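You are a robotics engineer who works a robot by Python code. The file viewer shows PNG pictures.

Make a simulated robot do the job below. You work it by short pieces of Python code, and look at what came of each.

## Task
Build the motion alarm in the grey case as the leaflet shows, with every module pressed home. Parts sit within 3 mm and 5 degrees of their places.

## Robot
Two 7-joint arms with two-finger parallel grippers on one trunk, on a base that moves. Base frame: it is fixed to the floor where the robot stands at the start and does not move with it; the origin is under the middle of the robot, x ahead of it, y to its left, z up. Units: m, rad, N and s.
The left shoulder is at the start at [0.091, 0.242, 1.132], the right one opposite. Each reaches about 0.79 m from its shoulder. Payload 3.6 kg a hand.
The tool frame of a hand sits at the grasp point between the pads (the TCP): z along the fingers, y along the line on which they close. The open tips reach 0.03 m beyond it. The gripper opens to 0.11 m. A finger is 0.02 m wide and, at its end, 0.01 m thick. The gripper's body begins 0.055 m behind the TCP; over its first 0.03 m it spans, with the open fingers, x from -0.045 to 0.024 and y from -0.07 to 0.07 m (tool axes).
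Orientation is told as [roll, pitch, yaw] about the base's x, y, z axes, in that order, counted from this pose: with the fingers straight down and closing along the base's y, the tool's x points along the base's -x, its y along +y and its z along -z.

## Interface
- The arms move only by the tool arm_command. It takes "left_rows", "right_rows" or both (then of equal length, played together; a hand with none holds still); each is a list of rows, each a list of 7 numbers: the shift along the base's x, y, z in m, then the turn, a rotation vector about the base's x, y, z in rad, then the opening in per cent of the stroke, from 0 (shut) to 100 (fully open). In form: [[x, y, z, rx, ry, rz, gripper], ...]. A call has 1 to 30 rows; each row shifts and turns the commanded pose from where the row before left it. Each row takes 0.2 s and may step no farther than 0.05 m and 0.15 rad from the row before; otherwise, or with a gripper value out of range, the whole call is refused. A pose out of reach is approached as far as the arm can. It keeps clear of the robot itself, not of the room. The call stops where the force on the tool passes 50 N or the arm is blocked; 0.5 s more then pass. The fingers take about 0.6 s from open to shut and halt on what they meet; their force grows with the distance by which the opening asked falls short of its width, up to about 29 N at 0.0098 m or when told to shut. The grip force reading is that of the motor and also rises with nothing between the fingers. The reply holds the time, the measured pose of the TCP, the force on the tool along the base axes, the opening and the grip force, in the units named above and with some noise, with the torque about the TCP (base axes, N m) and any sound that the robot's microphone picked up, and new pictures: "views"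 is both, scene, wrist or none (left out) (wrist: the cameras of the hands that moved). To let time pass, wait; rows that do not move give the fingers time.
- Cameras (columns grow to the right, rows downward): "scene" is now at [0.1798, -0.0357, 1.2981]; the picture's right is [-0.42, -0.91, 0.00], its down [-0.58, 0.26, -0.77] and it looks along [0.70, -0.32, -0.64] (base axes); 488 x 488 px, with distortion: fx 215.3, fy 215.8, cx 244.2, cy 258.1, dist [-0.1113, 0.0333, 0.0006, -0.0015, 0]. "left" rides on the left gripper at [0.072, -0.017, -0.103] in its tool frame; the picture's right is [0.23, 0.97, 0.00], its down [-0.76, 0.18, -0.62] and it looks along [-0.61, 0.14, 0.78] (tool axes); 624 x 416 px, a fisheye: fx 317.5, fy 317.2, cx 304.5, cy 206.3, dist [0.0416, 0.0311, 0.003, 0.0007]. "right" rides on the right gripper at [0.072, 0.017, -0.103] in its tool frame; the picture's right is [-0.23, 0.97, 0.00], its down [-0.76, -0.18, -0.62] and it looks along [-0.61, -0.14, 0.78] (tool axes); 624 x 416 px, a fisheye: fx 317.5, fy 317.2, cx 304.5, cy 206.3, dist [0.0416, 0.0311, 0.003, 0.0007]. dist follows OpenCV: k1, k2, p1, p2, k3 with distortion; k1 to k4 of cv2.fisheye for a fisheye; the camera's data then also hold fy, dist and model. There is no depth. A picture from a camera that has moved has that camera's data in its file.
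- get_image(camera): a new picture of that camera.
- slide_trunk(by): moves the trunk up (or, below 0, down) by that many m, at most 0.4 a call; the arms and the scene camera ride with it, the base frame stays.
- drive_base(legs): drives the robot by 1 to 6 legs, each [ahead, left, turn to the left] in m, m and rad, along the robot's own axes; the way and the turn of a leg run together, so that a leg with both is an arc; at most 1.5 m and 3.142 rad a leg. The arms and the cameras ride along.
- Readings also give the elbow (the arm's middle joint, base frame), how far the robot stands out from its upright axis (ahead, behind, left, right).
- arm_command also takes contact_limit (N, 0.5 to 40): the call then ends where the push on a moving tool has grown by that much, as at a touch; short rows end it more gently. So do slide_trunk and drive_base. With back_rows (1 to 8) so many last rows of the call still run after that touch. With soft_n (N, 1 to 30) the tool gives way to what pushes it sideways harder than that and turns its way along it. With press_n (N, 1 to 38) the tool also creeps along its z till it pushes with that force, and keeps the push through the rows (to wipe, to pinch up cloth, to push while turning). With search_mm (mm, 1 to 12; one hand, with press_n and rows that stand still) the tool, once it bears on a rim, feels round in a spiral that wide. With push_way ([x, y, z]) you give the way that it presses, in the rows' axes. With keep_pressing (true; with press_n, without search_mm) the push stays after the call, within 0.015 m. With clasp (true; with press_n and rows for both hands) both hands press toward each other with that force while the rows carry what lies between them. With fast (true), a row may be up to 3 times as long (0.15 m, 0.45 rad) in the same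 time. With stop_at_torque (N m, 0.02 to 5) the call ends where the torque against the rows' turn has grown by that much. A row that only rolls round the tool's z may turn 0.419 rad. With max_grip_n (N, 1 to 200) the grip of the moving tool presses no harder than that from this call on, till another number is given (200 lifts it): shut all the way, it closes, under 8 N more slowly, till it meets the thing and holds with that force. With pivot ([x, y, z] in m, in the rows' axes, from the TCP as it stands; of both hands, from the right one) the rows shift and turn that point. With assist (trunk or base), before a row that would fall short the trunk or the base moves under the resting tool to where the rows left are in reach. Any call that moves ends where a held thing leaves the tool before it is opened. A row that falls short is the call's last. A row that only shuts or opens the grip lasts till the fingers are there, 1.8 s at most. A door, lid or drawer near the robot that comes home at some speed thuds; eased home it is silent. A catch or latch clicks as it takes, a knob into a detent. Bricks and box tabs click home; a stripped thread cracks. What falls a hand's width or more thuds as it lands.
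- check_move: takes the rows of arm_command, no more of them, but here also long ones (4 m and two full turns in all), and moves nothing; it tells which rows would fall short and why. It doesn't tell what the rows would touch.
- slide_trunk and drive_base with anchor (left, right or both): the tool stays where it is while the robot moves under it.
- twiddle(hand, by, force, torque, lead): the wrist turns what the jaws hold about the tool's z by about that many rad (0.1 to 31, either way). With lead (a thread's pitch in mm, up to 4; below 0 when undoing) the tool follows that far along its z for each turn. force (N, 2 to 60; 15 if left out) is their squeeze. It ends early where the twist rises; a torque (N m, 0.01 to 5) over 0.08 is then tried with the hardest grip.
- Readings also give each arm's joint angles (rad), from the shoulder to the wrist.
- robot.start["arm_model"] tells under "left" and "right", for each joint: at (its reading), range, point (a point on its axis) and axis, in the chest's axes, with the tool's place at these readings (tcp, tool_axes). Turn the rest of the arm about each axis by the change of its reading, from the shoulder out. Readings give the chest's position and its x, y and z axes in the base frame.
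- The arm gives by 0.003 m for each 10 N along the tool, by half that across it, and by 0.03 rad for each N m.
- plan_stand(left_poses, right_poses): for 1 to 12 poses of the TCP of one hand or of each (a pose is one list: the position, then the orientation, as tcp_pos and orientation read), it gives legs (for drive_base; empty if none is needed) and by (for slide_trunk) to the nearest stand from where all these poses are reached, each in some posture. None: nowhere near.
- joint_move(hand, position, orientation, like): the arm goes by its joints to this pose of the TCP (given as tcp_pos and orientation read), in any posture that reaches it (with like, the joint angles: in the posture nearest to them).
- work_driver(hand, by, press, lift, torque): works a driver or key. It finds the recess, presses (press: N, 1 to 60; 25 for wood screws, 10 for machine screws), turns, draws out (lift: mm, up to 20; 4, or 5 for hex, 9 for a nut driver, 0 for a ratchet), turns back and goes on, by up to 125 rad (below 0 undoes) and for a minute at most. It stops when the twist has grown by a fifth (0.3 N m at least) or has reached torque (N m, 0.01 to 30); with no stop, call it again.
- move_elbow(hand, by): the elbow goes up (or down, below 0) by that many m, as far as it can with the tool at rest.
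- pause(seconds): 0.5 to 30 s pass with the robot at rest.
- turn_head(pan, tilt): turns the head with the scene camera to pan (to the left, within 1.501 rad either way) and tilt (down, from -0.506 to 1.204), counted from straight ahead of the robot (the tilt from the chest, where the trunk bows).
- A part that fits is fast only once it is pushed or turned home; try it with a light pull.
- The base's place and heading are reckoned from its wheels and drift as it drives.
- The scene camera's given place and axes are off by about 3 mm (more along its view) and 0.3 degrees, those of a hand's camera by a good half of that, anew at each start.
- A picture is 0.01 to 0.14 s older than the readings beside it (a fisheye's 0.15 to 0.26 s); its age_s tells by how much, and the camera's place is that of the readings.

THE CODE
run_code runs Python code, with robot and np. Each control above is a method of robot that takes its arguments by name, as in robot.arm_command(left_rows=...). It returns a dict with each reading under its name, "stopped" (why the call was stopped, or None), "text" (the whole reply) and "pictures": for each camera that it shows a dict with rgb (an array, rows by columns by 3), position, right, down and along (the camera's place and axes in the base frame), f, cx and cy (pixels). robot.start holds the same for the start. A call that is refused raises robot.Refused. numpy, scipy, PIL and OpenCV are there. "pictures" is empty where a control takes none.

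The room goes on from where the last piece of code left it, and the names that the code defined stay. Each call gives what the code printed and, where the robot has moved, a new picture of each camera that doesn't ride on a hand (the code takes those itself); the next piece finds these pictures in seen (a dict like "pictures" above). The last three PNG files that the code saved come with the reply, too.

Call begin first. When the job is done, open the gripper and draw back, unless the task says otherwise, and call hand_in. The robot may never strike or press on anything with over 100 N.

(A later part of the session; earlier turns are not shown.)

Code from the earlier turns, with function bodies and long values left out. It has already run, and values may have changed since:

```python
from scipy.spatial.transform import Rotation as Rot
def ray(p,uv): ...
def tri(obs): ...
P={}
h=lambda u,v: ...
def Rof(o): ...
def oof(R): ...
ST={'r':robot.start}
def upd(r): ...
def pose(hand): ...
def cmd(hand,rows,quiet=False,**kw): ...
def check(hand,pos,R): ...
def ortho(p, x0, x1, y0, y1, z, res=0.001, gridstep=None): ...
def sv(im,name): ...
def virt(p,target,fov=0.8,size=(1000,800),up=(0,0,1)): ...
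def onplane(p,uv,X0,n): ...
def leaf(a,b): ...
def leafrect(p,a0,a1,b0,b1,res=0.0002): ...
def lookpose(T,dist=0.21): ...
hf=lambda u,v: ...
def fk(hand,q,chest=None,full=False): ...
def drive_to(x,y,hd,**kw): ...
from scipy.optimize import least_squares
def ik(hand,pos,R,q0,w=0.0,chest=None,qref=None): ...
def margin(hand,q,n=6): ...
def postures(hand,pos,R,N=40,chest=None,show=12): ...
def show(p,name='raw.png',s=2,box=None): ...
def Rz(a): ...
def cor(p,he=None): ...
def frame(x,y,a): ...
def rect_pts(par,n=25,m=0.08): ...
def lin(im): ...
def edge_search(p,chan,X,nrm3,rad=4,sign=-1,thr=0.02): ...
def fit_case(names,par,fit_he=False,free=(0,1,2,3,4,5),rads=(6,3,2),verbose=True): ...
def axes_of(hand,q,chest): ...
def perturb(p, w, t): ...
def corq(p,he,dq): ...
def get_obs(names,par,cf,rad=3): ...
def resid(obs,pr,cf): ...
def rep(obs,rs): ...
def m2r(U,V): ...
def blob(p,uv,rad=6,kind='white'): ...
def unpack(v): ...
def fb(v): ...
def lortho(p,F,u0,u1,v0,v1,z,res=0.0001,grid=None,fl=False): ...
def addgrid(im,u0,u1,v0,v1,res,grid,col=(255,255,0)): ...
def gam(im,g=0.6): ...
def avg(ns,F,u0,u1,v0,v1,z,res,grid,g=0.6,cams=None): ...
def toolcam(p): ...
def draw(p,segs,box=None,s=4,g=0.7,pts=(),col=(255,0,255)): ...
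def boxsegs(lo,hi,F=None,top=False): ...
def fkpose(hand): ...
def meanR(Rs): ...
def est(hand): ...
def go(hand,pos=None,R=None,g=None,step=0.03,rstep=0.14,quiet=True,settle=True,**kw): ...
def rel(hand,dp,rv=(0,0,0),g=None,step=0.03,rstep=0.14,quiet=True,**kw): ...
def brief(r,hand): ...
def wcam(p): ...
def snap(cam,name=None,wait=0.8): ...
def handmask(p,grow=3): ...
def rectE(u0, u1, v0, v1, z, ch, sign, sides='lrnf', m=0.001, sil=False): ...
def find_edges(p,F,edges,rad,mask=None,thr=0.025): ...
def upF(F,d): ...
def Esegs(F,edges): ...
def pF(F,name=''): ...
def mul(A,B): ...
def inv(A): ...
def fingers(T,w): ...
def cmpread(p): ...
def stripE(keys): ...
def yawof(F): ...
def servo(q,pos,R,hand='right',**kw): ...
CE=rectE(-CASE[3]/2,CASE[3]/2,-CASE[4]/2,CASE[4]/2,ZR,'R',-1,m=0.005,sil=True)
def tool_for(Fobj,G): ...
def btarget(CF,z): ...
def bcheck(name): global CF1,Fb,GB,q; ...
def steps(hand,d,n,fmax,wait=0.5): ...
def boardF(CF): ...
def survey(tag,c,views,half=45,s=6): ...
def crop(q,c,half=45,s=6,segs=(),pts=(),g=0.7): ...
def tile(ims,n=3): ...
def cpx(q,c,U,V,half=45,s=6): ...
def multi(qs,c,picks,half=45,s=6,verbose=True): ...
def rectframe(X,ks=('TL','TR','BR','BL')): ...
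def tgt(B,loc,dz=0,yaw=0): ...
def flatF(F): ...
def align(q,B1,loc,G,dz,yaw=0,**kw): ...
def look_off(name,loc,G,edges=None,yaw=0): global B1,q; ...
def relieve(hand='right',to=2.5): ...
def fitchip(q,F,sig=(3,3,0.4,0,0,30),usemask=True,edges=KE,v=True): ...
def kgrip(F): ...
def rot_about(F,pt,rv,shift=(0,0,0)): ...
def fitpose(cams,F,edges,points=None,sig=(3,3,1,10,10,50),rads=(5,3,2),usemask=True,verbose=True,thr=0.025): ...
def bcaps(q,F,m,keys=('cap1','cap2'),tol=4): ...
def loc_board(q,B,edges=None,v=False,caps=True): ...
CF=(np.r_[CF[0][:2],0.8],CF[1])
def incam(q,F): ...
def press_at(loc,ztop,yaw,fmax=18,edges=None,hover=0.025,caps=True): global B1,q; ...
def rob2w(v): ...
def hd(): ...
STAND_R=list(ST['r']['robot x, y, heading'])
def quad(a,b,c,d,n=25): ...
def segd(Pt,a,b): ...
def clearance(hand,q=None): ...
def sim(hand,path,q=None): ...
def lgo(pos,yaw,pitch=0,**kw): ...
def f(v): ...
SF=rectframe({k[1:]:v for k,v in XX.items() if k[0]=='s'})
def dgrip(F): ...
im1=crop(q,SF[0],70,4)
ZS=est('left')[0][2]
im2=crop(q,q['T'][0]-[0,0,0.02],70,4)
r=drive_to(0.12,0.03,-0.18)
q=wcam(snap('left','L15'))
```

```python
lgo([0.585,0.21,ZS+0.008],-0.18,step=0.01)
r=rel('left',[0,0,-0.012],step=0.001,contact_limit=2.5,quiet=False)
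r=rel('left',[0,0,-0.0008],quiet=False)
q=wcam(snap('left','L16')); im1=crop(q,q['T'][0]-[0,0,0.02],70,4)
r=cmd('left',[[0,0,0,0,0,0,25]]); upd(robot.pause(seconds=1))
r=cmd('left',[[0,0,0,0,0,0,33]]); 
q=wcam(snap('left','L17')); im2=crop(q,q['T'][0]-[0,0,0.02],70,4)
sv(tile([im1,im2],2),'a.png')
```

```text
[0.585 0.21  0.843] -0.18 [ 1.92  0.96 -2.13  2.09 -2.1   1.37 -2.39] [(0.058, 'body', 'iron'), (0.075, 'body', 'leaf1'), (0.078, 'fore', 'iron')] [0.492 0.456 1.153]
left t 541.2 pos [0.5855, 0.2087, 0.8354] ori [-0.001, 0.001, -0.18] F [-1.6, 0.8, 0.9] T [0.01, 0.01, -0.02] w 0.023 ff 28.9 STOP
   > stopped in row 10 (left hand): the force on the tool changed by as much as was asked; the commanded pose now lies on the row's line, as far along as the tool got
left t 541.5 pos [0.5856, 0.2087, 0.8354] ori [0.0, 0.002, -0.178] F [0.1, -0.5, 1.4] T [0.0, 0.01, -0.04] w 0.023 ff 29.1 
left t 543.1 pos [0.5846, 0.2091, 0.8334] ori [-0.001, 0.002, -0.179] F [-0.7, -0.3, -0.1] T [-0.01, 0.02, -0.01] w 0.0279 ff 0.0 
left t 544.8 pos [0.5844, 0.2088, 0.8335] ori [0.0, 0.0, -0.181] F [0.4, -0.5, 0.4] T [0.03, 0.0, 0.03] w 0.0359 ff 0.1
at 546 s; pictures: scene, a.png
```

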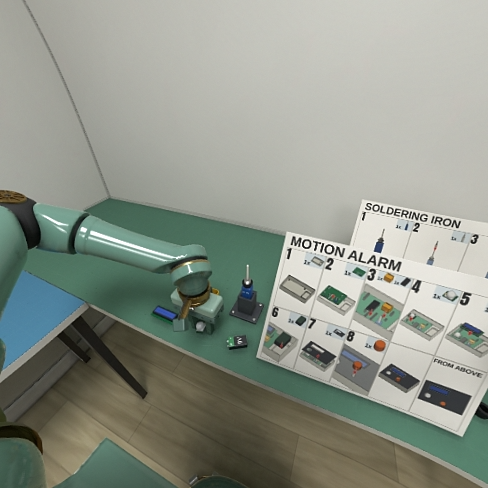

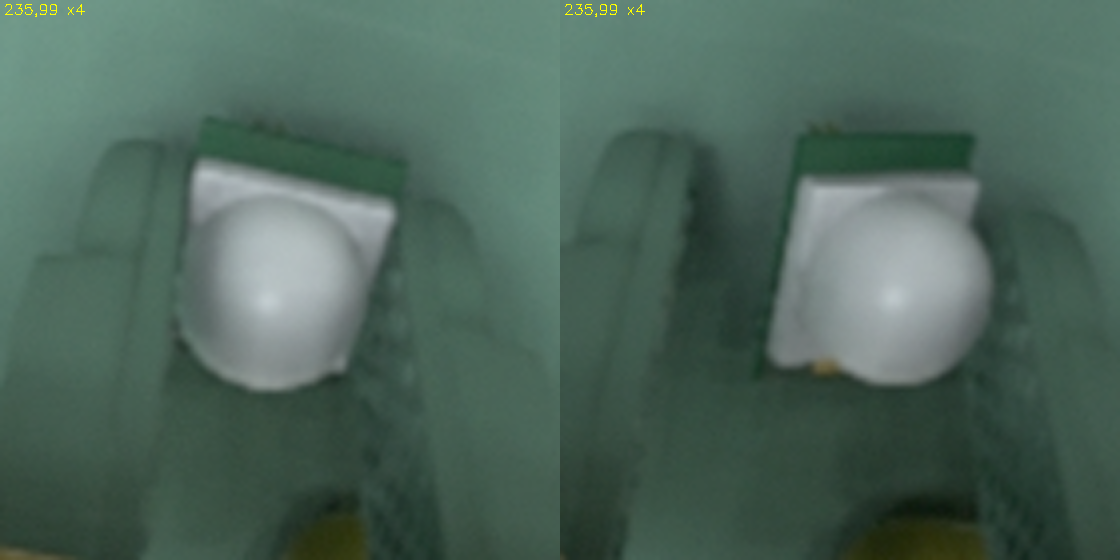

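```python
r=cmd('left',[[0,0,0,0,0,0,48]])
r=rel('left',[0,0,0.05],step=0.008,quiet=False)
q=wcam(snap('left','L18')); sv(crop(q,[0.585,0.21,0.81],60,5),'a.png')
lgo([0.56,0.25,1.02],0.1,step=0.025)
lgo(rob2w([0.31,0.25,1.17]),0.6,step=0.03,g=60)
r=drive_to(0.14,0.36,-0.18); print(r['stands out'],r['left_tcp_pos'],r['left_elbow'],r['right_joint angles'])
```

```text
left t 546.2 pos [0.585, 0.2088, 0.8331] ori [0.002, 0.001, -0.179] F [0.2, 0.7, -0.8] T [-0.03, -0.01, 0.0] w 0.053 ff 0.2 
left t 548.0 pos [0.5861, 0.2093, 0.8834] ori [0.002, 0.001, -0.179] F [0.1, 0.5, -0.2] T [0.01, 0.03, -0.01] w 0.053 ff 0.0 
[0.56 0.25 1.02] 0.1 [ 2.37  1.18 -1.99  2.24 -1.91  1.88 -2.46] [(0.128, 'body', 'iron'), (0.165, 'body', 'leaf1'), (0.168, 'wrist', 'iron')] [0.426 0.506 1.209]
[0.471 0.222 1.17 ] 0.6 [ 2.67  1.08 -1.71  2.26 -1.63  2.26 -1.94] [(0.268, 'body', 'leaf1'), (0.271, 'body', 'iron'), (0.31, 'wrist', 'iron')] [0.406 0.492 1.274]
base [0.1457, 0.3582, -0.179] stopped None chest [0.2098, 0.3514, 1.143]
right t 556.5 pos [0.4808, -0.0307, 1.1431] ori [-0.006, 0.002, 0.538] F [0.1, 0.3, -0.2] T [0.01, -0.02, 0.0] w 0.0665 ff 0.2 
[0.458, 0.322, 0.566, 0.579] [0.4906, 0.5528, 1.1698] [0.4289, 0.8227, 1.2753] [2.922, 1.051, -2.335, 1.979, 2.824, -2.051, 0.714]
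at 556 s; pictures: scene, a.png
```

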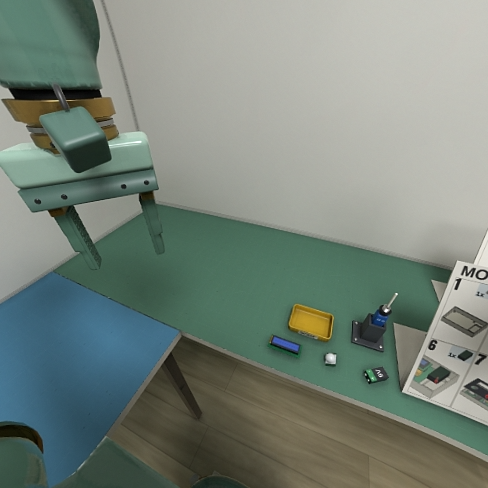

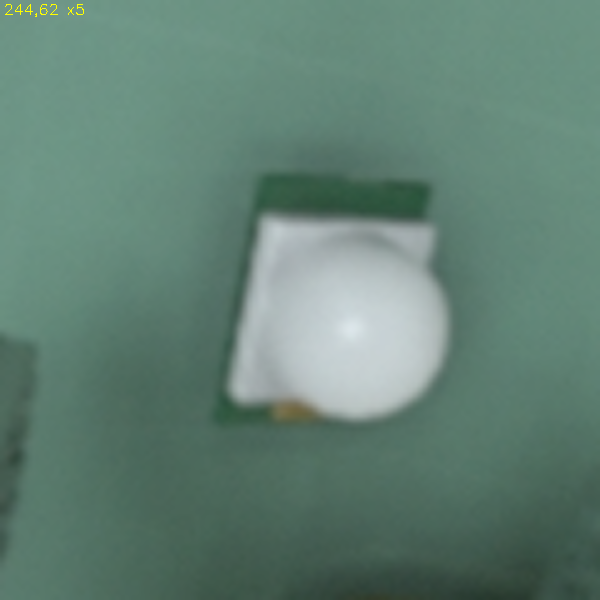

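```python
def chest_at(x,y,h_):
    c=np.array([x,y,0])+Rz(h_)@np.array([0.0705,0,1.138]); Cm=Rz(h_)@np.array([[0.9802,0,-0.198],[0,1,0],[0.198,0,0.9802]]).T; return c,Cm
for st in [(0.146,0.358,-0.18),(0.146,0.358,0.1),(0.12,0.36,0.3)]:
    ch=chest_at(*st); print(st)
    for pos,o in [([0.585,0.23,0.835],[0,0.47,1.39]),([0.585,0.21,0.88],[0,0,1.39]),([0.585,0.21,0.88],[0,0,-0.18]),([0.60,0.32,0.84],[0,0,1.39]),([0.60,0.32,0.84],[0,0,-1.75]),([0.575,0.11,0.84],[0,0,1.9])]:
        q_,e_=ik('right',np.array(pos),Rof(o),np.array([1.8,1.1,-1.6,2.0,2.1,-1.8,np.clip(1.3-o[2],-2.8,2.8)]),w=0.01,chest=ch); print('  ',pos,o,round(e_,3),np.round(q_,2),np.round(fk('right',q_,ch,True)[2][3],2))
```

```text
(0.146, 0.358, -0.18)
   [0.585, 0.23, 0.835] [0, 0.47, 1.39] 0.0 [ 1.76  0.02 -1.98  1.5   2.2  -2.    0.58] [0.5  0.07 1.12]
   [0.585, 0.21, 0.88] [0, 0, 1.39] 0.0 [ 1.71  0.42 -1.71  1.83  2.   -1.72  0.37] [ 0.46 -0.05  1.11]
   [0.585, 0.21, 0.88] [0, 0, -0.18] 0.0 [ 1.71  0.42 -1.71  1.83  2.   -1.72  1.94] [ 0.46 -0.05  1.11]
   [0.6, 0.32, 0.84] [0, 0, 1.39] 0.0 [ 1.62  0.07 -1.72  1.53  1.93 -1.68  0.42] [0.5  0.05 1.08]
   [0.6, 0.32, 0.84] [0, 0, -1.75] 0.001 [ 2.21 -0.29 -2.48  1.53  2.55 -0.81  3.  ] [0.48 0.16 1.24]
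   [0.575, 0.11, 0.84] [0, 0, 1.9] 0.0 [ 1.59  0.71 -1.69  1.89  1.87 -1.67 -0.36] [ 0.41 -0.12  1.09]
(0.146, 0.358, 0.1)
   [0.585, 0.23, 0.835] [0, 0.47, 1.39] 0.0 [ 1.8   0.41 -2.04  1.84  2.17 -1.94  0.77] [0.56 0.06 1.13]
   [0.585, 0.21, 0.88] [0, 0, 1.39] 0.0 [ 1.71  0.85 -1.73  2.13  1.95 -1.71  0.52] [ 0.51 -0.06  1.12]
   [0.585, 0.21, 0.88] [0, 0, -0.18] 0.0 [ 1.71  0.85 -1.73  2.13  1.95 -1.71  2.1 ] [ 0.51 -0.06  1.12]
   [0.6, 0.32, 0.84] [0, 0, 1.39] 0.0 [ 1.63  0.47 -1.74  1.86  1.88 -1.66  0.63] [0.56 0.04 1.09]
   [0.6, 0.32, 0.84] [0, 0, -1.75] 0.137 [ 2.24  0.09 -2.57  1.79  2.46 -0.73  3.  ] [0.55 0.14 1.25]
   [0.575, 0.11, 0.84] [0, 0, 1.9] 0.0 [ 1.58  1.16 -1.72  2.17  1.8  -1.61 -0.28] [ 0.43 -0.13  1.1 ]
(0.12, 0.36, 0.3)
   [0.585, 0.23, 0.835] [0, 0.47, 1.39] 0.0 [ 1.81  0.71 -2.05  1.96  2.13 -1.95  0.81] [0.57 0.06 1.13]
   [0.585, 0.21, 0.88] [0, 0, 1.39] 0.0 [ 1.7   1.16 -1.72  2.22  1.93 -1.7   0.5 ] [ 0.5  -0.06  1.12]
   [0.585, 0.21, 0.88] [0, 0, -0.18] 0.0 [ 1.7   1.16 -1.72  2.22  1.93 -1.7   2.07] [ 0.5  -0.06  1.12]
   [0.6, 0.32, 0.84] [0, 0, 1.39] 0.0 [ 1.62  0.77 -1.74  1.99  1.85 -1.64  0.65] [0.57 0.04 1.09]
   [0.6, 0.32, 0.84] [0, 0, -1.75] 0.235 [ 2.21  0.47 -2.57  1.86  2.35 -0.83  3.  ] [0.57 0.11 1.23]
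   [0.575, 0.11, 0.84] [0, 0, 1.9] 0.0 [ 1.59  1.47 -1.77  2.22  1.77 -1.53 -0.36] [ 0.42 -0.12  1.12]
at 556 s; pictures: none, as the robot has not moved
```

```python
def rgo(pos,o,**kw):
    r=go('right',pos,Rof(o),**kw); print(np.round(pos,3),o,np.round(r['right_joint angles'],2),*clearance('right')); return r
rgo([0.50,0.08,1.04],[0,0,0.6],g=60)
rgo([0.56,0.19,0.93],[0,0,0.6])
pc=np.array([0.585,0.213,0.812])
qs=[];ims=[]
for i,(pos,o) in enumerate([([0.565,0.22,0.88],[0,0,-0.18]),([0.575,0.23,0.885],[0,0,-1.0]),([0.575,0.20,0.88],[0,0,0.6]),([0.585,0.20,0.88],[0,0,1.39]),([0.59,0.245,0.875],[0,0.47,1.39])]):
    rgo(pos,o); q=wcam(snap('right','s%d'%i)); qs.append(q); ims.append(crop(q,pc,50,6))
sv(tile(ims),'a.png'); show(qs[0],'b.png')
```

```text
[0.5  0.08 1.04] [0, 0, 0.6] [ 2.44  0.9  -2.    2.19  2.51 -1.74  0.93] [(0.121, 'body', 'leaf1'), (0.146, 'body', 'iron'), (0.158, 'wrist', 'leaf1')] [ 0.322 -0.146  1.255]
[0.56 0.19 0.93] [0, 0, 0.6] [ 2.1   0.48 -1.98  1.98  2.17 -1.45  1.06] [(0.053, 'body', 'iron'), (0.09, 'body', 'leaf1'), (0.092, 'wrist', 'iron')] [ 0.442 -0.056  1.214]
[0.565 0.22  0.88 ] [0, 0, -0.18] [ 2.08  0.31 -2.13  1.9   2.08 -1.24  1.8 ] [(0.08, 'body', 'iron'), (0.096, 'body', 'leaf1'), (0.1, 'wrist', 'iron')] [ 0.468 -0.012  1.209]
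[0.575 0.23  0.885] [0, 0, -1.0] [ 2.19  0.21 -2.24  1.85  2.17 -1.09  2.52] [(0.103, 'wrist', 'iron'), (0.105, 'body', 'iron'), (0.115, 'fore', 'iron')] [0.469 0.018 1.24 ]
[0.575 0.2   0.88 ] [0, 0, 0.6] [ 1.97  0.42 -2.01  1.88  2.05 -1.39  1.02] [(0.046, 'body', 'iron'), (0.079, 'wrist', 'iron'), (0.084, 'body', 'leaf1')] [ 0.46  -0.042  1.178]
[0.585 0.2   0.88 ] [0, 0, 1.39] [ 1.87  0.44 -1.89  1.85  2.03 -1.52  0.26] [(0.061, 'body', 'iron'), (0.073, 'wrist', 'iron'), (0.084, 'fore', 'iron')] [ 0.459 -0.049  1.152]
[0.59  0.245 0.875] [0, 0.47, 1.39] [ 1.96 -0.05 -2.09  1.5   2.37 -1.86  0.48] [(0.132, 'cam', 'iron'), (0.135, 'fore', 'iron'), (0.137, 'body', 'iron')] [0.5   0.097 1.177]
at 576 s; pictures: scene, a.png, b.png
```

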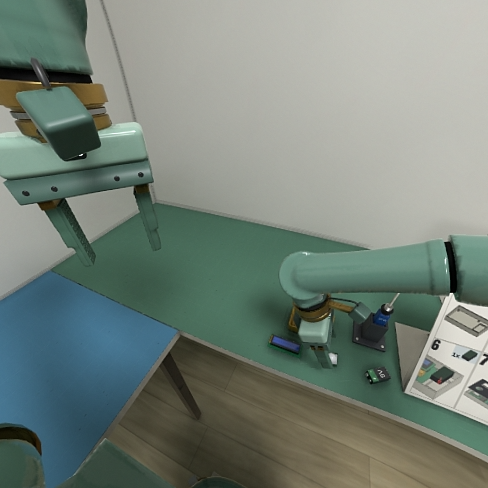

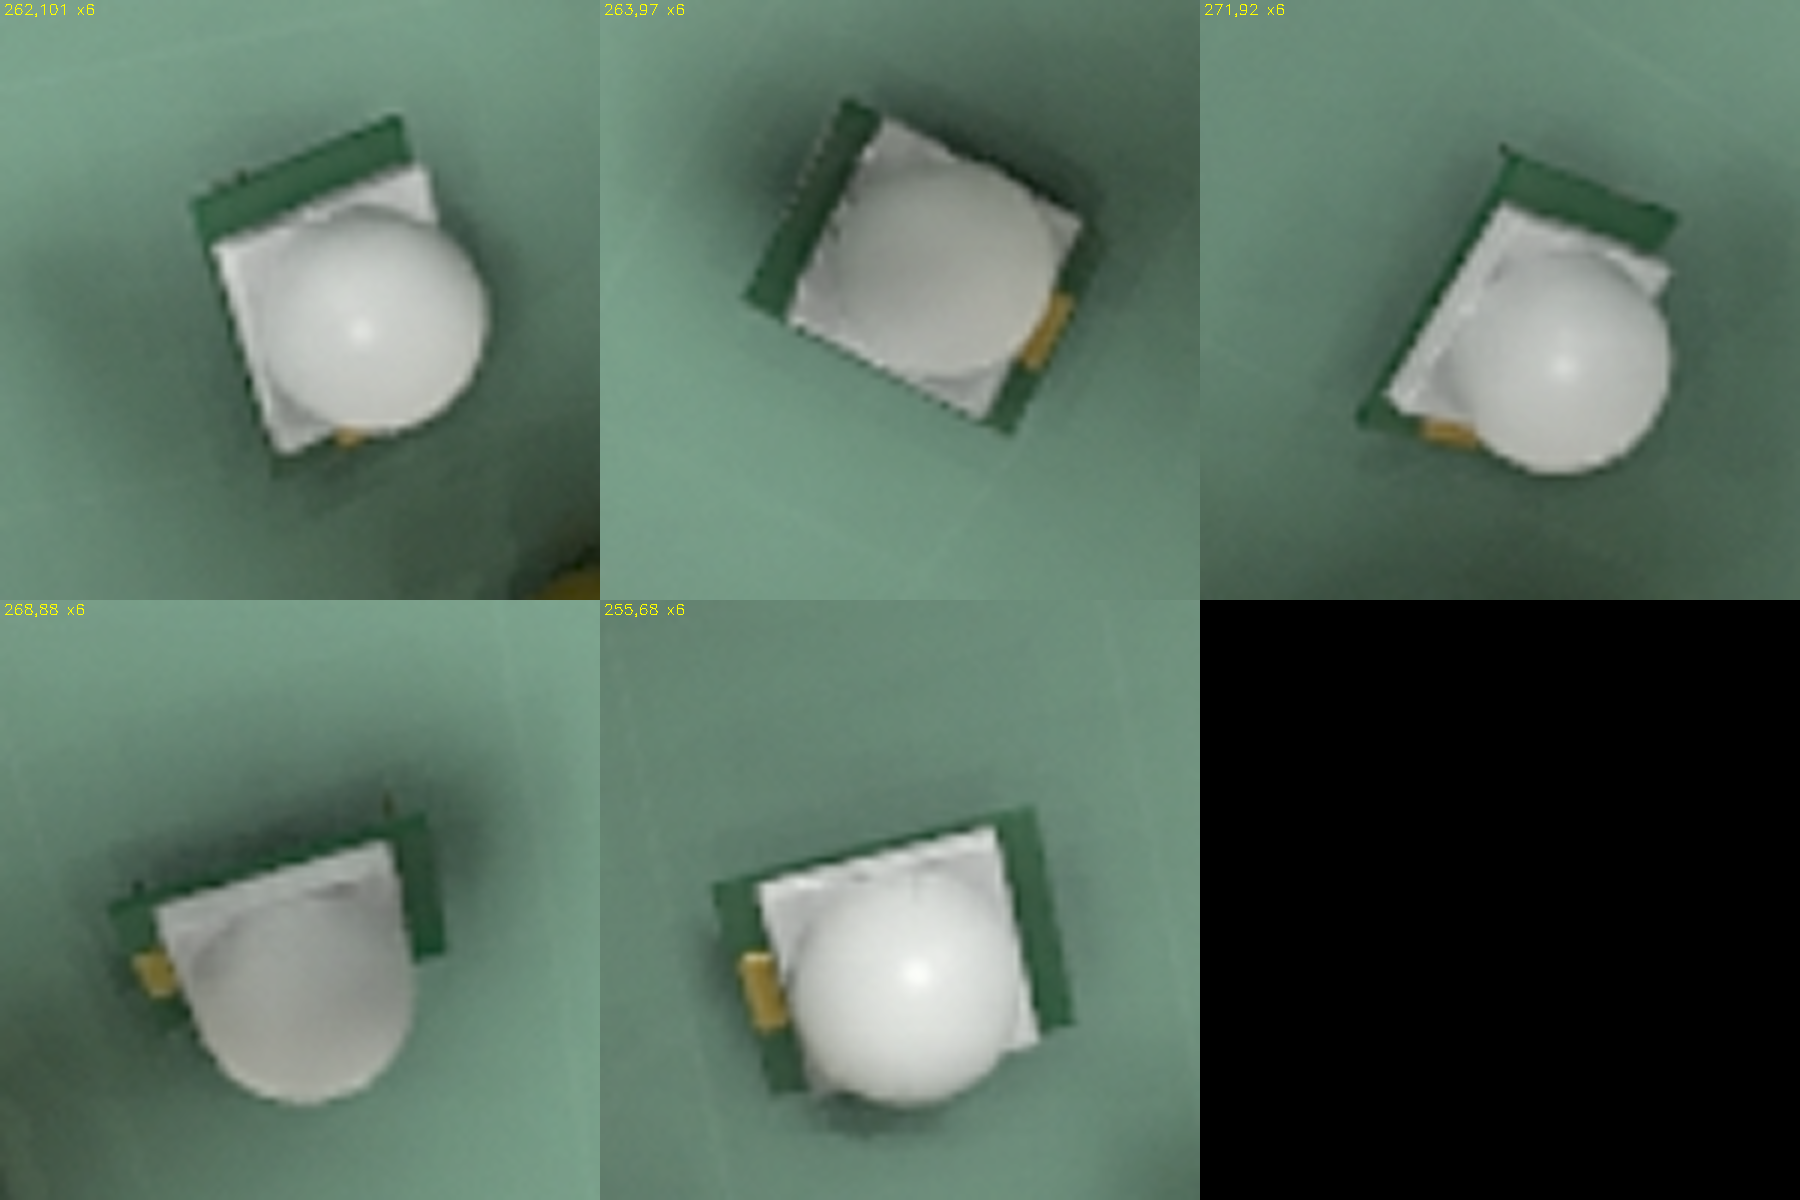

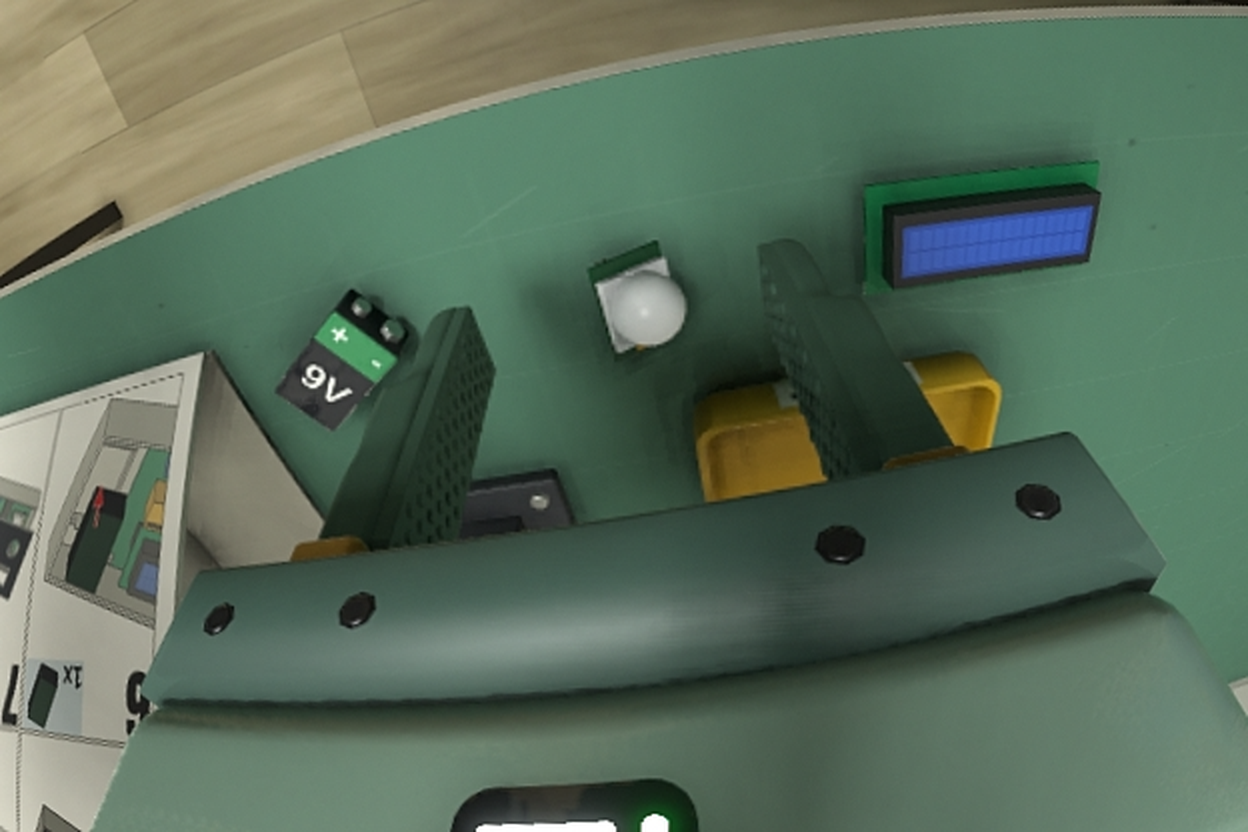

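```python
picks=[dict(TR=(191,203),BR=(401,115),TL=(273,478)),dict(TR=(744,299),BR=(851,98),TL=(1013,437)),dict(BR=(1680,216),TL=(1356,421)),dict(TL=(108,908),TR=(425,812),BR=(447,953)),dict(TL=(712,886),TR=(1035,808),BR=(1076,1024))]
XS,qs2=multi(qs,pc,picks,50,6)
du=XS['TR']-XS['TL']; dv=XS['TR']-XS['BR']; print(np.linalg.norm(du),np.linalg.norm(dv))
a=du/np.linalg.norm(du); b=dv-a*(dv@a); b/=np.linalg.norm(b)
SF=((XS['TL']+XS['BR'])/2,np.stack([a,b,np.cross(a,b)],1)); pF(SF)
def boxE(hu,hv,z0,z1,ch,sign,m=0.001,sides='lrnf'): return rectE(-hu,hu,-hv,hv,z1,ch,sign,sides,m,sil=True)+rectE(-hu,hu,-hv,hv,z0,ch,sign,sides,m,sil='vis')
def domeE(cams_pos_local,c,r_,n=24):
    d=c-cams_pos_local; L_=np.linalg.norm(d); d/=L_; a=np.cross(d,[1,0,0.]); a/=np.linalg.norm(a); b=np.cross(d,a)
    rr=r_*np.sqrt(1-(r_/L_)**2); cc_=c-d*r_**2/L_; E=[]
    for t in np.linspace(0,2*np.pi,n,endpoint=False):
        nn=a*np.cos(t)+b*np.sin(t); tt=-a*np.sin(t)+b*np.cos(t); x=cc_+rr*nn
        if x[2]>c[2]+0.003: E.append(dict(a=x-tt*0.0003,b=x+tt*0.0003,n=nn,ch='R',sign=-1,sil=False,name='o'))
    return E
def circ(F,q,c,r_):
    E=domeE((q['position']-F[0])@F[1],np.array(c,float),r_,48); return Esegs(F,E)
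def pirsegs(F,q,hs=0.003,r_=0.0113): return boxsegs((-0.016,-0.012,-0.0016),(0.016,0.012,0),F)+boxsegs((-0.0115,-0.0115,0),(0.0115,0.0115,hs),F)+circ(F,q,(0,0,hs),r_)
PE=boxE(0.016,0.012,-0.0016,0,'R',1)+rectE(-0.0115,0.0115,-0.0115,0.0115,0.003,'R',-1,'lr',sil=True)+rectE(-0.0115,0.0115,-0.0115,0.0115,0,'R',-1,'lrf',sil='vis')
SF=fitpose(qs2,SF,PE,sig=(2,2,2,60,60,40),rads=(3,2,1.5)); pF(SF)
sv(tile([crop(x,pc,50,6,pirsegs(SF,x)) for x in qs2]),'a.png')
```

```text
BR [573.8 229.  802.1]
TL [601.  203.8 816.1]
TR [569.6 208.1 812.6]
rms px 0.18453300922210183 cam shifts [[0.1, 0.6, -0.0], [0.1, 0.0, 0.0], [0.1, 0.1, 0.0], [-0.4, -0.0, -0.1], [0.1, -0.9, 0.0]]
0.031885737283638985 0.023793978314478808
 [587.4 216.4 809.1] rpy [0.463  0.1103 3.0052]
  shift mm/mrad [ -0.    0.2   0.8  63.2 -13.8   2.7]
    n2:0.0(3) r5:-0.0(11) f7:-0.4(7) l8:-0.0(4) r11:0.9(10) f12:0.2(10)
    l0:0.8(5) n2:0.2(2) r5:-0.6(8) f7:0.2(4) l8:0.6(11) r11:-0.9(11) f12:-0.1(11)
    l0:0.3(1) n2:0.1(3) r5:0.1(8) f7:-0.1(16) l8:0.0(4) r11:0.9(8) f12:0.1(11)
    l0:0.1(1) r1:0.1(4) n2:0.1(2) f7:-0.3(2) l8:-0.1(6) r9:-0.1(6) f12:-0.0(12)
    l0:-0.1(5) r1:0.3(11) n2:-0.0(4) f7:-0.2(17) l8:0.0(9) r9:-0.0(10) f12:0.3(12)
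 [587.4 216.6 809.9] rpy [0.5257 0.0969 3.001 ]
at 576 s; pictures: a.png
```

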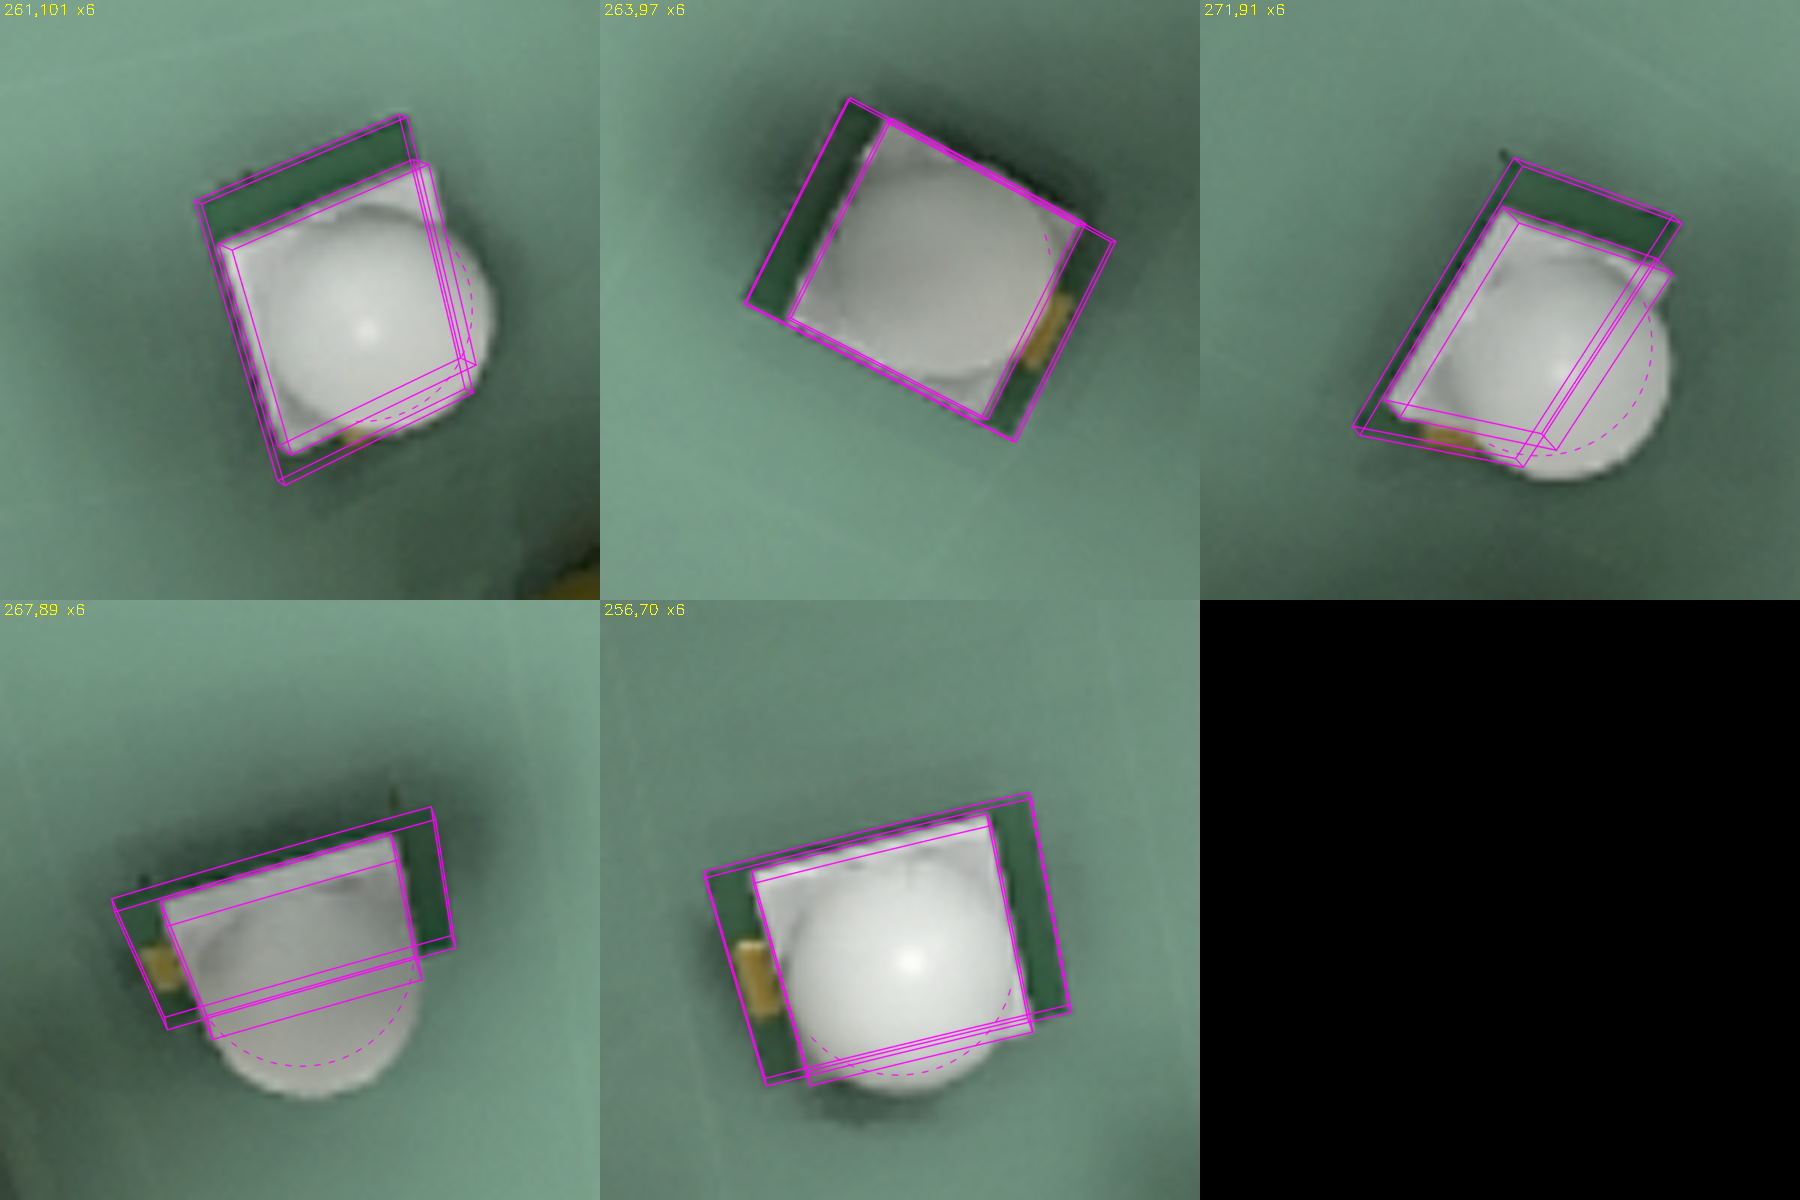

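```python
hp=[None,(1047,332),(1450,433),(157,977),(763,992)]
Xh,_=tri([(x2,cpx(x,pc,*uv,50,6)) for x,x2,uv in zip(qs,qs2,hp) if uv]); print('header',np.round((Xh-SF[0])@SF[1]*1000,1))
# dome centre and radius
obs=[]
for x in qs2:
    E=domeE((x['position']-SF[0])@SF[1],np.array([0,0,0.0063]),0.0113,36)
    obs+=[(x,o_[2]) for o_ in find_edges(x,SF,E,3,None,0.08)]
def f(v):
    c=SF[0]+SF[1]@v[:3]; return np.array([np.linalg.norm(np.cross(c-x['position'],ray(x,u)))-v[3] for x,u in obs])*1000
s_=least_squares(f,[0,0,0.0063,0.0113],loss='cauchy',f_scale=0.2,x_scale=0.001); print(s_.x*1000,len(obs))
DOME=(np.array([0,0,s_.x[2]]),s_.x[3])
def fitpir(q,F,sig,usemask=True,v=True,edges=PE):
    E=edges+domeE((q['position']-F[0])@F[1],*DOME,24)
    return fitpose([q],F,E,sig=sig,rads=(4,2,1.5),usemask=usemask,verbose=v)
GS0=(np.array([0,0,0.032]),Rot.from_euler('xyz',[np.pi,0,np.pi/2]).as_matrix())
T=tool_for(SF,GS0); print(T[0],oof(T[1]))
cmd('right',[[0,0,0,0,0,0,31]],quiet=True)
go('right',T[0]-T[1][:,2]*0.025,T[1],step=0.01); print(clearance('right'))
q=wcam(snap('right','s5')); SF1=fitpir(q,SF,(2,2,1,5,5,10))
def pirsegs(F,q): return boxsegs((-0.016,-0.012,-0.0016),(0.016,0.012,0),F)+boxsegs((-0.0115,-0.0115,0),(0.0115,0.0115,0.003),F)+circ(F,q,*DOME)
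sv(crop(q,SF[0],70,6,pirsegs(SF1,q)),'a.png')
```

```text
header [-13.9   0.3   0.4]
[-0.1141  0.159   7.048  10.9655] 107
[0.587  0.2329 0.8375] [-0.1119  0.523   1.3741]
([(0.141, 'fore', 'iron'), (0.145, 'body', 'iron'), (0.146, 'cam', 'iron')], array([0.5  , 0.11 , 1.173]))
  shift mm/mrad [-0.2 -1.  -0.1  0.1 -0.1 -1.8]
    l0:0.0(8) r1:-0.0(8) n2:0.0(4) f7:-0.2(18) l8:0.0(11) f12:0.3(13) o13:0.2(2) o14:-0.1(2) o15:0.1(2) o16:-0.2(2) o17:-0.4(2) o18:-0.6(2) o19:0.2(2) o20:0.3(2)
at 579 s; pictures: scene, a.png
```

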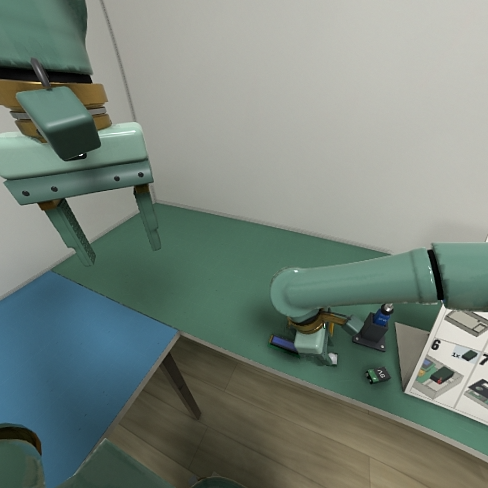

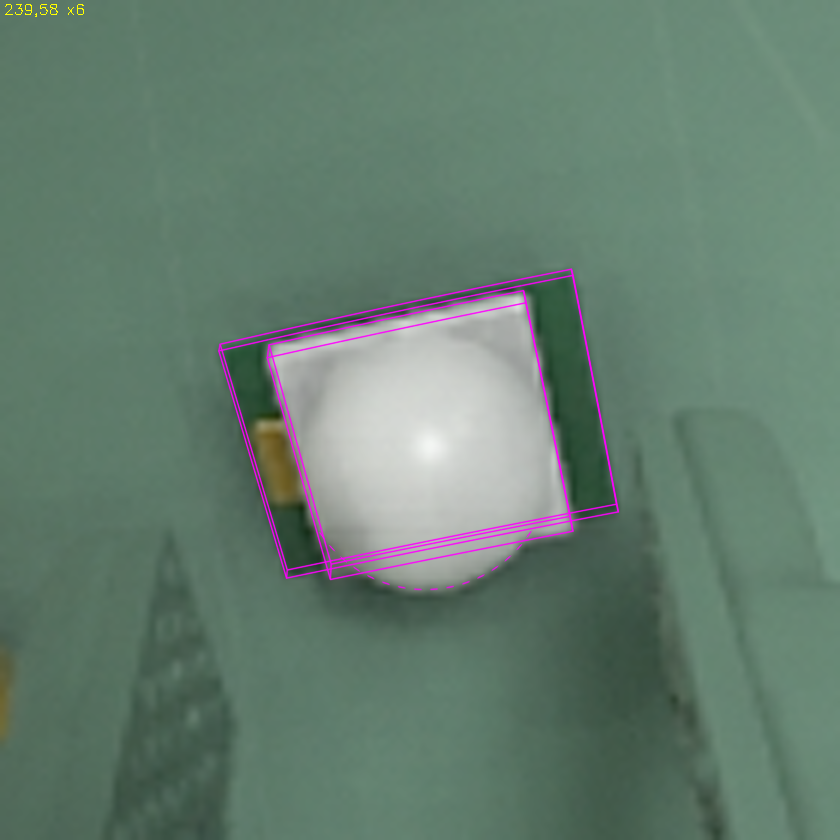

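```python
GS0=(np.array([0,0,0.031]),GS0[1])
T=tool_for(SF1,GS0); r=servo(q,T[0]-T[1][:,2]*0.004,T[1],step=0.003,contact_limit=3,quiet=False)
q=wcam(snap('right','s6')); SF1=fitpir(q,SF,(2,2,1,5,5,10)); pF(mul(inv(q['T']),SF1),'in tool')
T=tool_for(SF1,GS0); r=servo(q,T[0],T[1],step=0.001,contact_limit=3,quiet=False)
q=wcam(snap('right','s7')); SF1=fitpir(q,SF,(2,2,1,5,5,10)); pF(mul(inv(q['T']),SF1),'in tool')
sv(crop(q,SF[0],70,6,pirsegs(SF1,q)),'a.png')
```

```text
servo [ -0.  -10.2 -19.1] [-2.6 -3.4 -0.3]
right t 581.3 pos [0.5865, 0.2349, 0.8402] ori [-0.12, 0.525, 1.37] F [-1.0, 0.0, 0.8] T [-0.03, -0.01, -0.02] w 0.0348 ff 0.1 
  shift mm/mrad [-0.3 -1.3  0.2 -0.3 -0.1 -0.5]
    l0:-0.0(11) n2:-0.1(2) f7:-0.1(21) l8:-0.1(12) r11:-0.2(12) f12:0.2(14) o13:0.1(2) o14:0.3(2) o15:0.1(2) o16:-0.2(2) o17:-1.3(2) o18:0.1(2) o19:0.2(2) o20:0.3(2)
in tool [-0.2  0.1 34.9] rpy [3.1386 0.0064 1.5679]
  servo [ 0.2 -1.9 -3.4] [ 4.   6.5 -0.4]
right t 583.2 pos [0.5861, 0.2324, 0.8351] ori [-0.105, 0.521, 1.377] F [-0.8, 0.3, -0.7] T [0.0, 0.01, 0.0] w 0.0348 ff 0.1 
  shift mm/mrad [ 0.8 -1.4 -0.3  0.1  0.2 -2.2]
    r1:-0.1(2) n2:0.1(2) f7:-0.0(21) l8:-0.0(12) f12:0.2(15) o13:0.3(2) o14:0.2(2) o15:0.2(2) o16:0.1(2) o17:-0.3(2) o18:-0.2(2) o19:-0.0(2) o20:0.0(2)
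in tool [-0.4 -0.2 31. ] rpy [-3.14   -0.0059  1.5743]
at 584 s; pictures: scene, a.png
```

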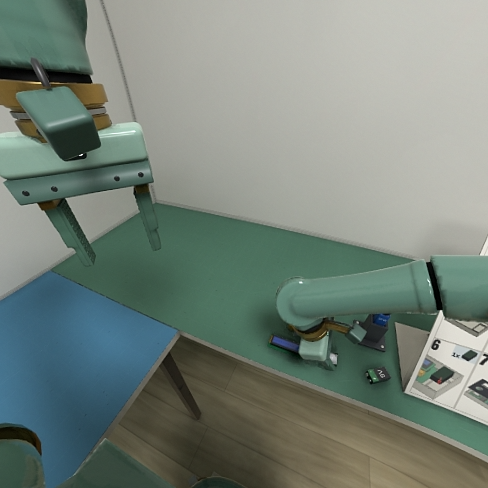

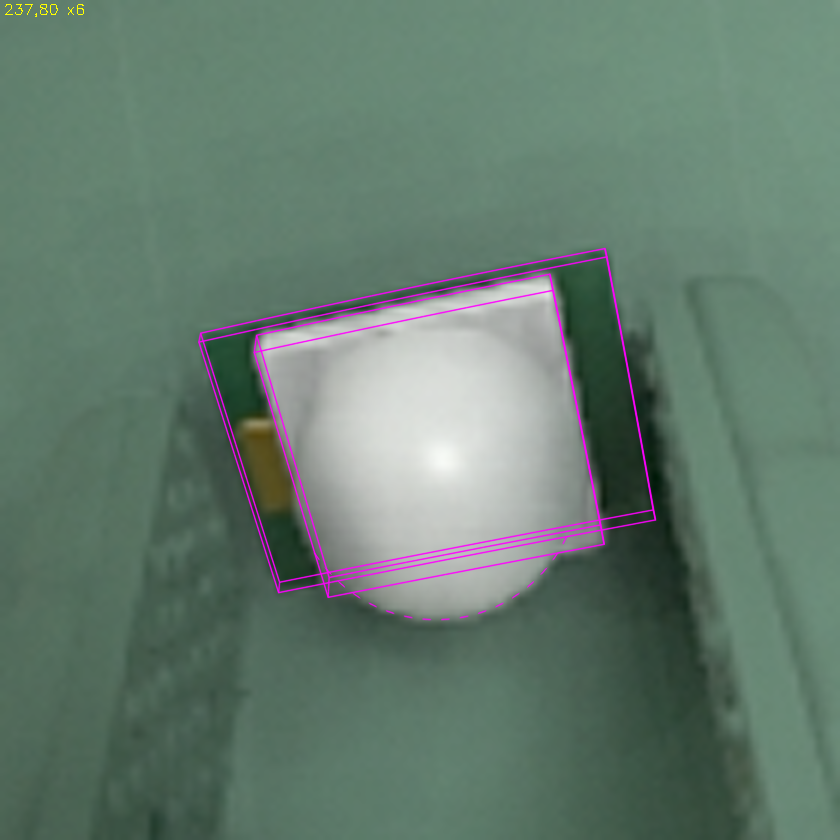

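```python
r=cmd('right',[[0,0,0,0,0,0,0]])
r=rel('right',[0,0.003,0.03],step=0.005,quiet=False)
rgo([0.57,0.21,0.90],[0,0,1.39])
p=snap('right','s8'); qt=toolcam(p)
PE=boxE(0.016,0.012,-0.0016,0,'R',1)+rectE(-0.0115,0.0115,-0.0115,0.0115,0.004,'R',-1,'lr',sil=True)+rectE(-0.0115,0.0115,-0.0115,0.0115,0,'R',-1,'lrf',sil='vis')
def pirsegs(F,q): return boxsegs((-0.016,-0.012,-0.0016),(0.016,0.012,0),F)+boxsegs((-0.0115,-0.0115,0),(0.0115,0.0115,0.004),F)+circ(F,q,*DOME)
GS=fitpir(qt,(np.array([-0.0004,0,0.031]),GS0[1]),(0.5,1,0.5,30,10,10),edges=PE); pF(GS)
sv(crop(qt,GS[0],70,6,pirsegs(GS,qt)),'a.png'); sv(crop(qt,GS[0],70,6),'b.png')
```

```text
right t 585.0 pos [0.586, 0.2328, 0.8354] ori [-0.106, 0.522, 1.376] F [-0.6, 1.0, 0.3] T [0.0, 0.02, -0.02] w 0.0218 ff 28.6 
right t 586.7 pos [0.5867, 0.2352, 0.8664] ori [-0.106, 0.52, 1.375] F [0.4, -0.1, -0.5] T [-0.01, -0.01, -0.03] w 0.0218 ff 28.9 
[0.57 0.21 0.9 ] [0, 0, 1.39] [ 1.93  0.43 -1.89  1.91  2.07 -1.53  0.33] [(0.08, 'body', 'iron'), (0.093, 'wrist', 'iron'), (0.106, 'cam', 'iron')] [ 0.46  -0.044  1.171]
  shift mm/mrad [-0.   0.   0.2  8.6  1.6  3.8]
    f7:-0.1(20) f12:0.0(13) o13:-0.0(2) o14:-0.2(2) o15:-0.2(2) o19:-0.5(1) o20:-0.1(2)
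 [-0.4 -0.  30.8] rpy [-3.133  -0.0016  1.567 ]
at 589 s; pictures: scene, a.png, b.png
```

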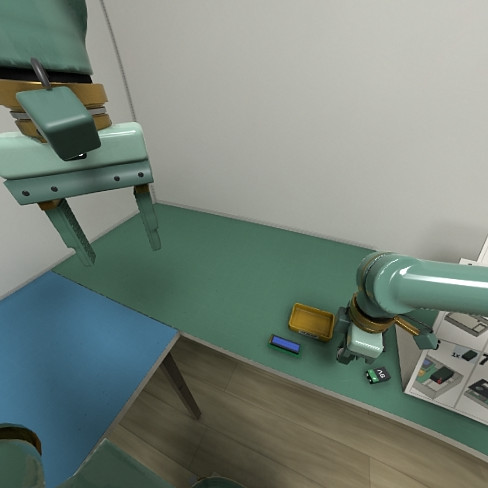

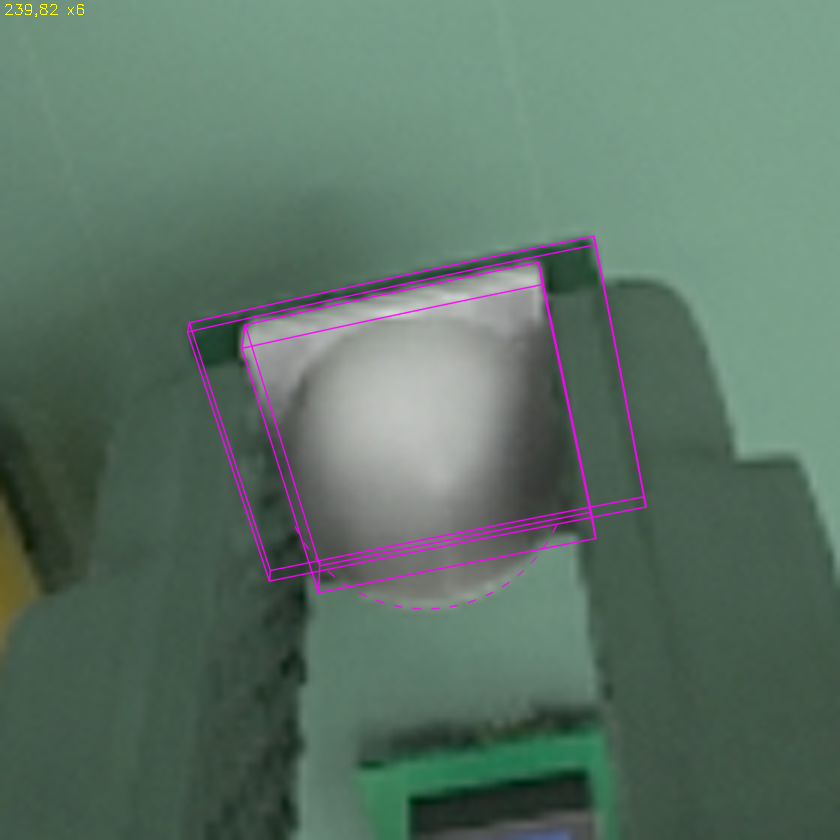

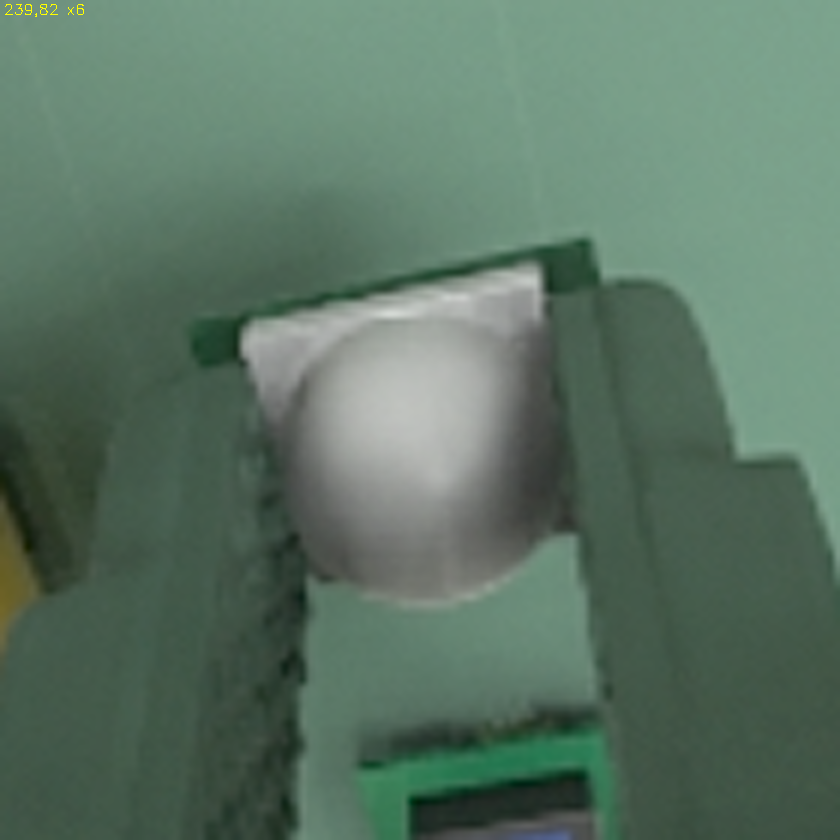

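```python
STAND_S=list(ST['r']['robot x, y, heading'])
def to_case():
    rgo([0.50,0.10,1.0],[0,0,1.5])
    rgo(rob2w([0.34,-0.30,1.09]),[0,0,1.6])
    upd(robot.turn_head(pan=-0.5,tilt=0.9))
    r=drive_to(*STAND_R); print(r['right_tcp_pos'])
to_case()
rgo([0.45,-0.60,0.95],[0,0,3.11])
q=wcam(snap('right','s9'))
sv(draw(q,Esegs(CF,CE),(100,0,520,260),3),'a.png')
```

```text
[0.5 0.1 1. ] [0, 0, 1.5] [ 2.21  0.89 -1.86  2.24  2.37 -1.74  0.16] [(0.106, 'body', 'iron'), (0.109, 'body', 'leaf1'), (0.145, 'wrist', 'leaf1')] [ 0.348 -0.146  1.218]
[0.428 0.003 1.09 ] [0, 0, 1.6] [ 2.56  1.27 -1.86  2.29  2.85 -2.22  0.05] [(0.193, 'body', 'leaf1'), (0.231, 'wrist', 'leaf1'), (0.232, 'body', 'iron')] [ 0.227 -0.191  1.21 ]
base [0.1187, -0.2873, -0.181] stopped None chest [0.188, -0.2986, 1.1336]
right t 598.7 pos [0.4024, -0.6465, 1.0899] ori [0.007, -0.003, 1.594] F [-0.2, 0.0, -0.7] T [0.04, 0.02, -0.01] w 0.0218 ff 29.4 
[0.4024, -0.6465, 1.0899]
[ 0.45 -0.6   0.95] [0, 0, 3.11] [ 1.86  1.12 -1.65  2.32  2.21 -1.88 -1.49] [(0.18, 'body', 'leaf1'), (0.207, 'wrist', 'leaf1'), (0.219, 'fore', 'leaf1')] [ 0.276 -0.83   1.145]
at 603 s; pictures: scene, a.png
```

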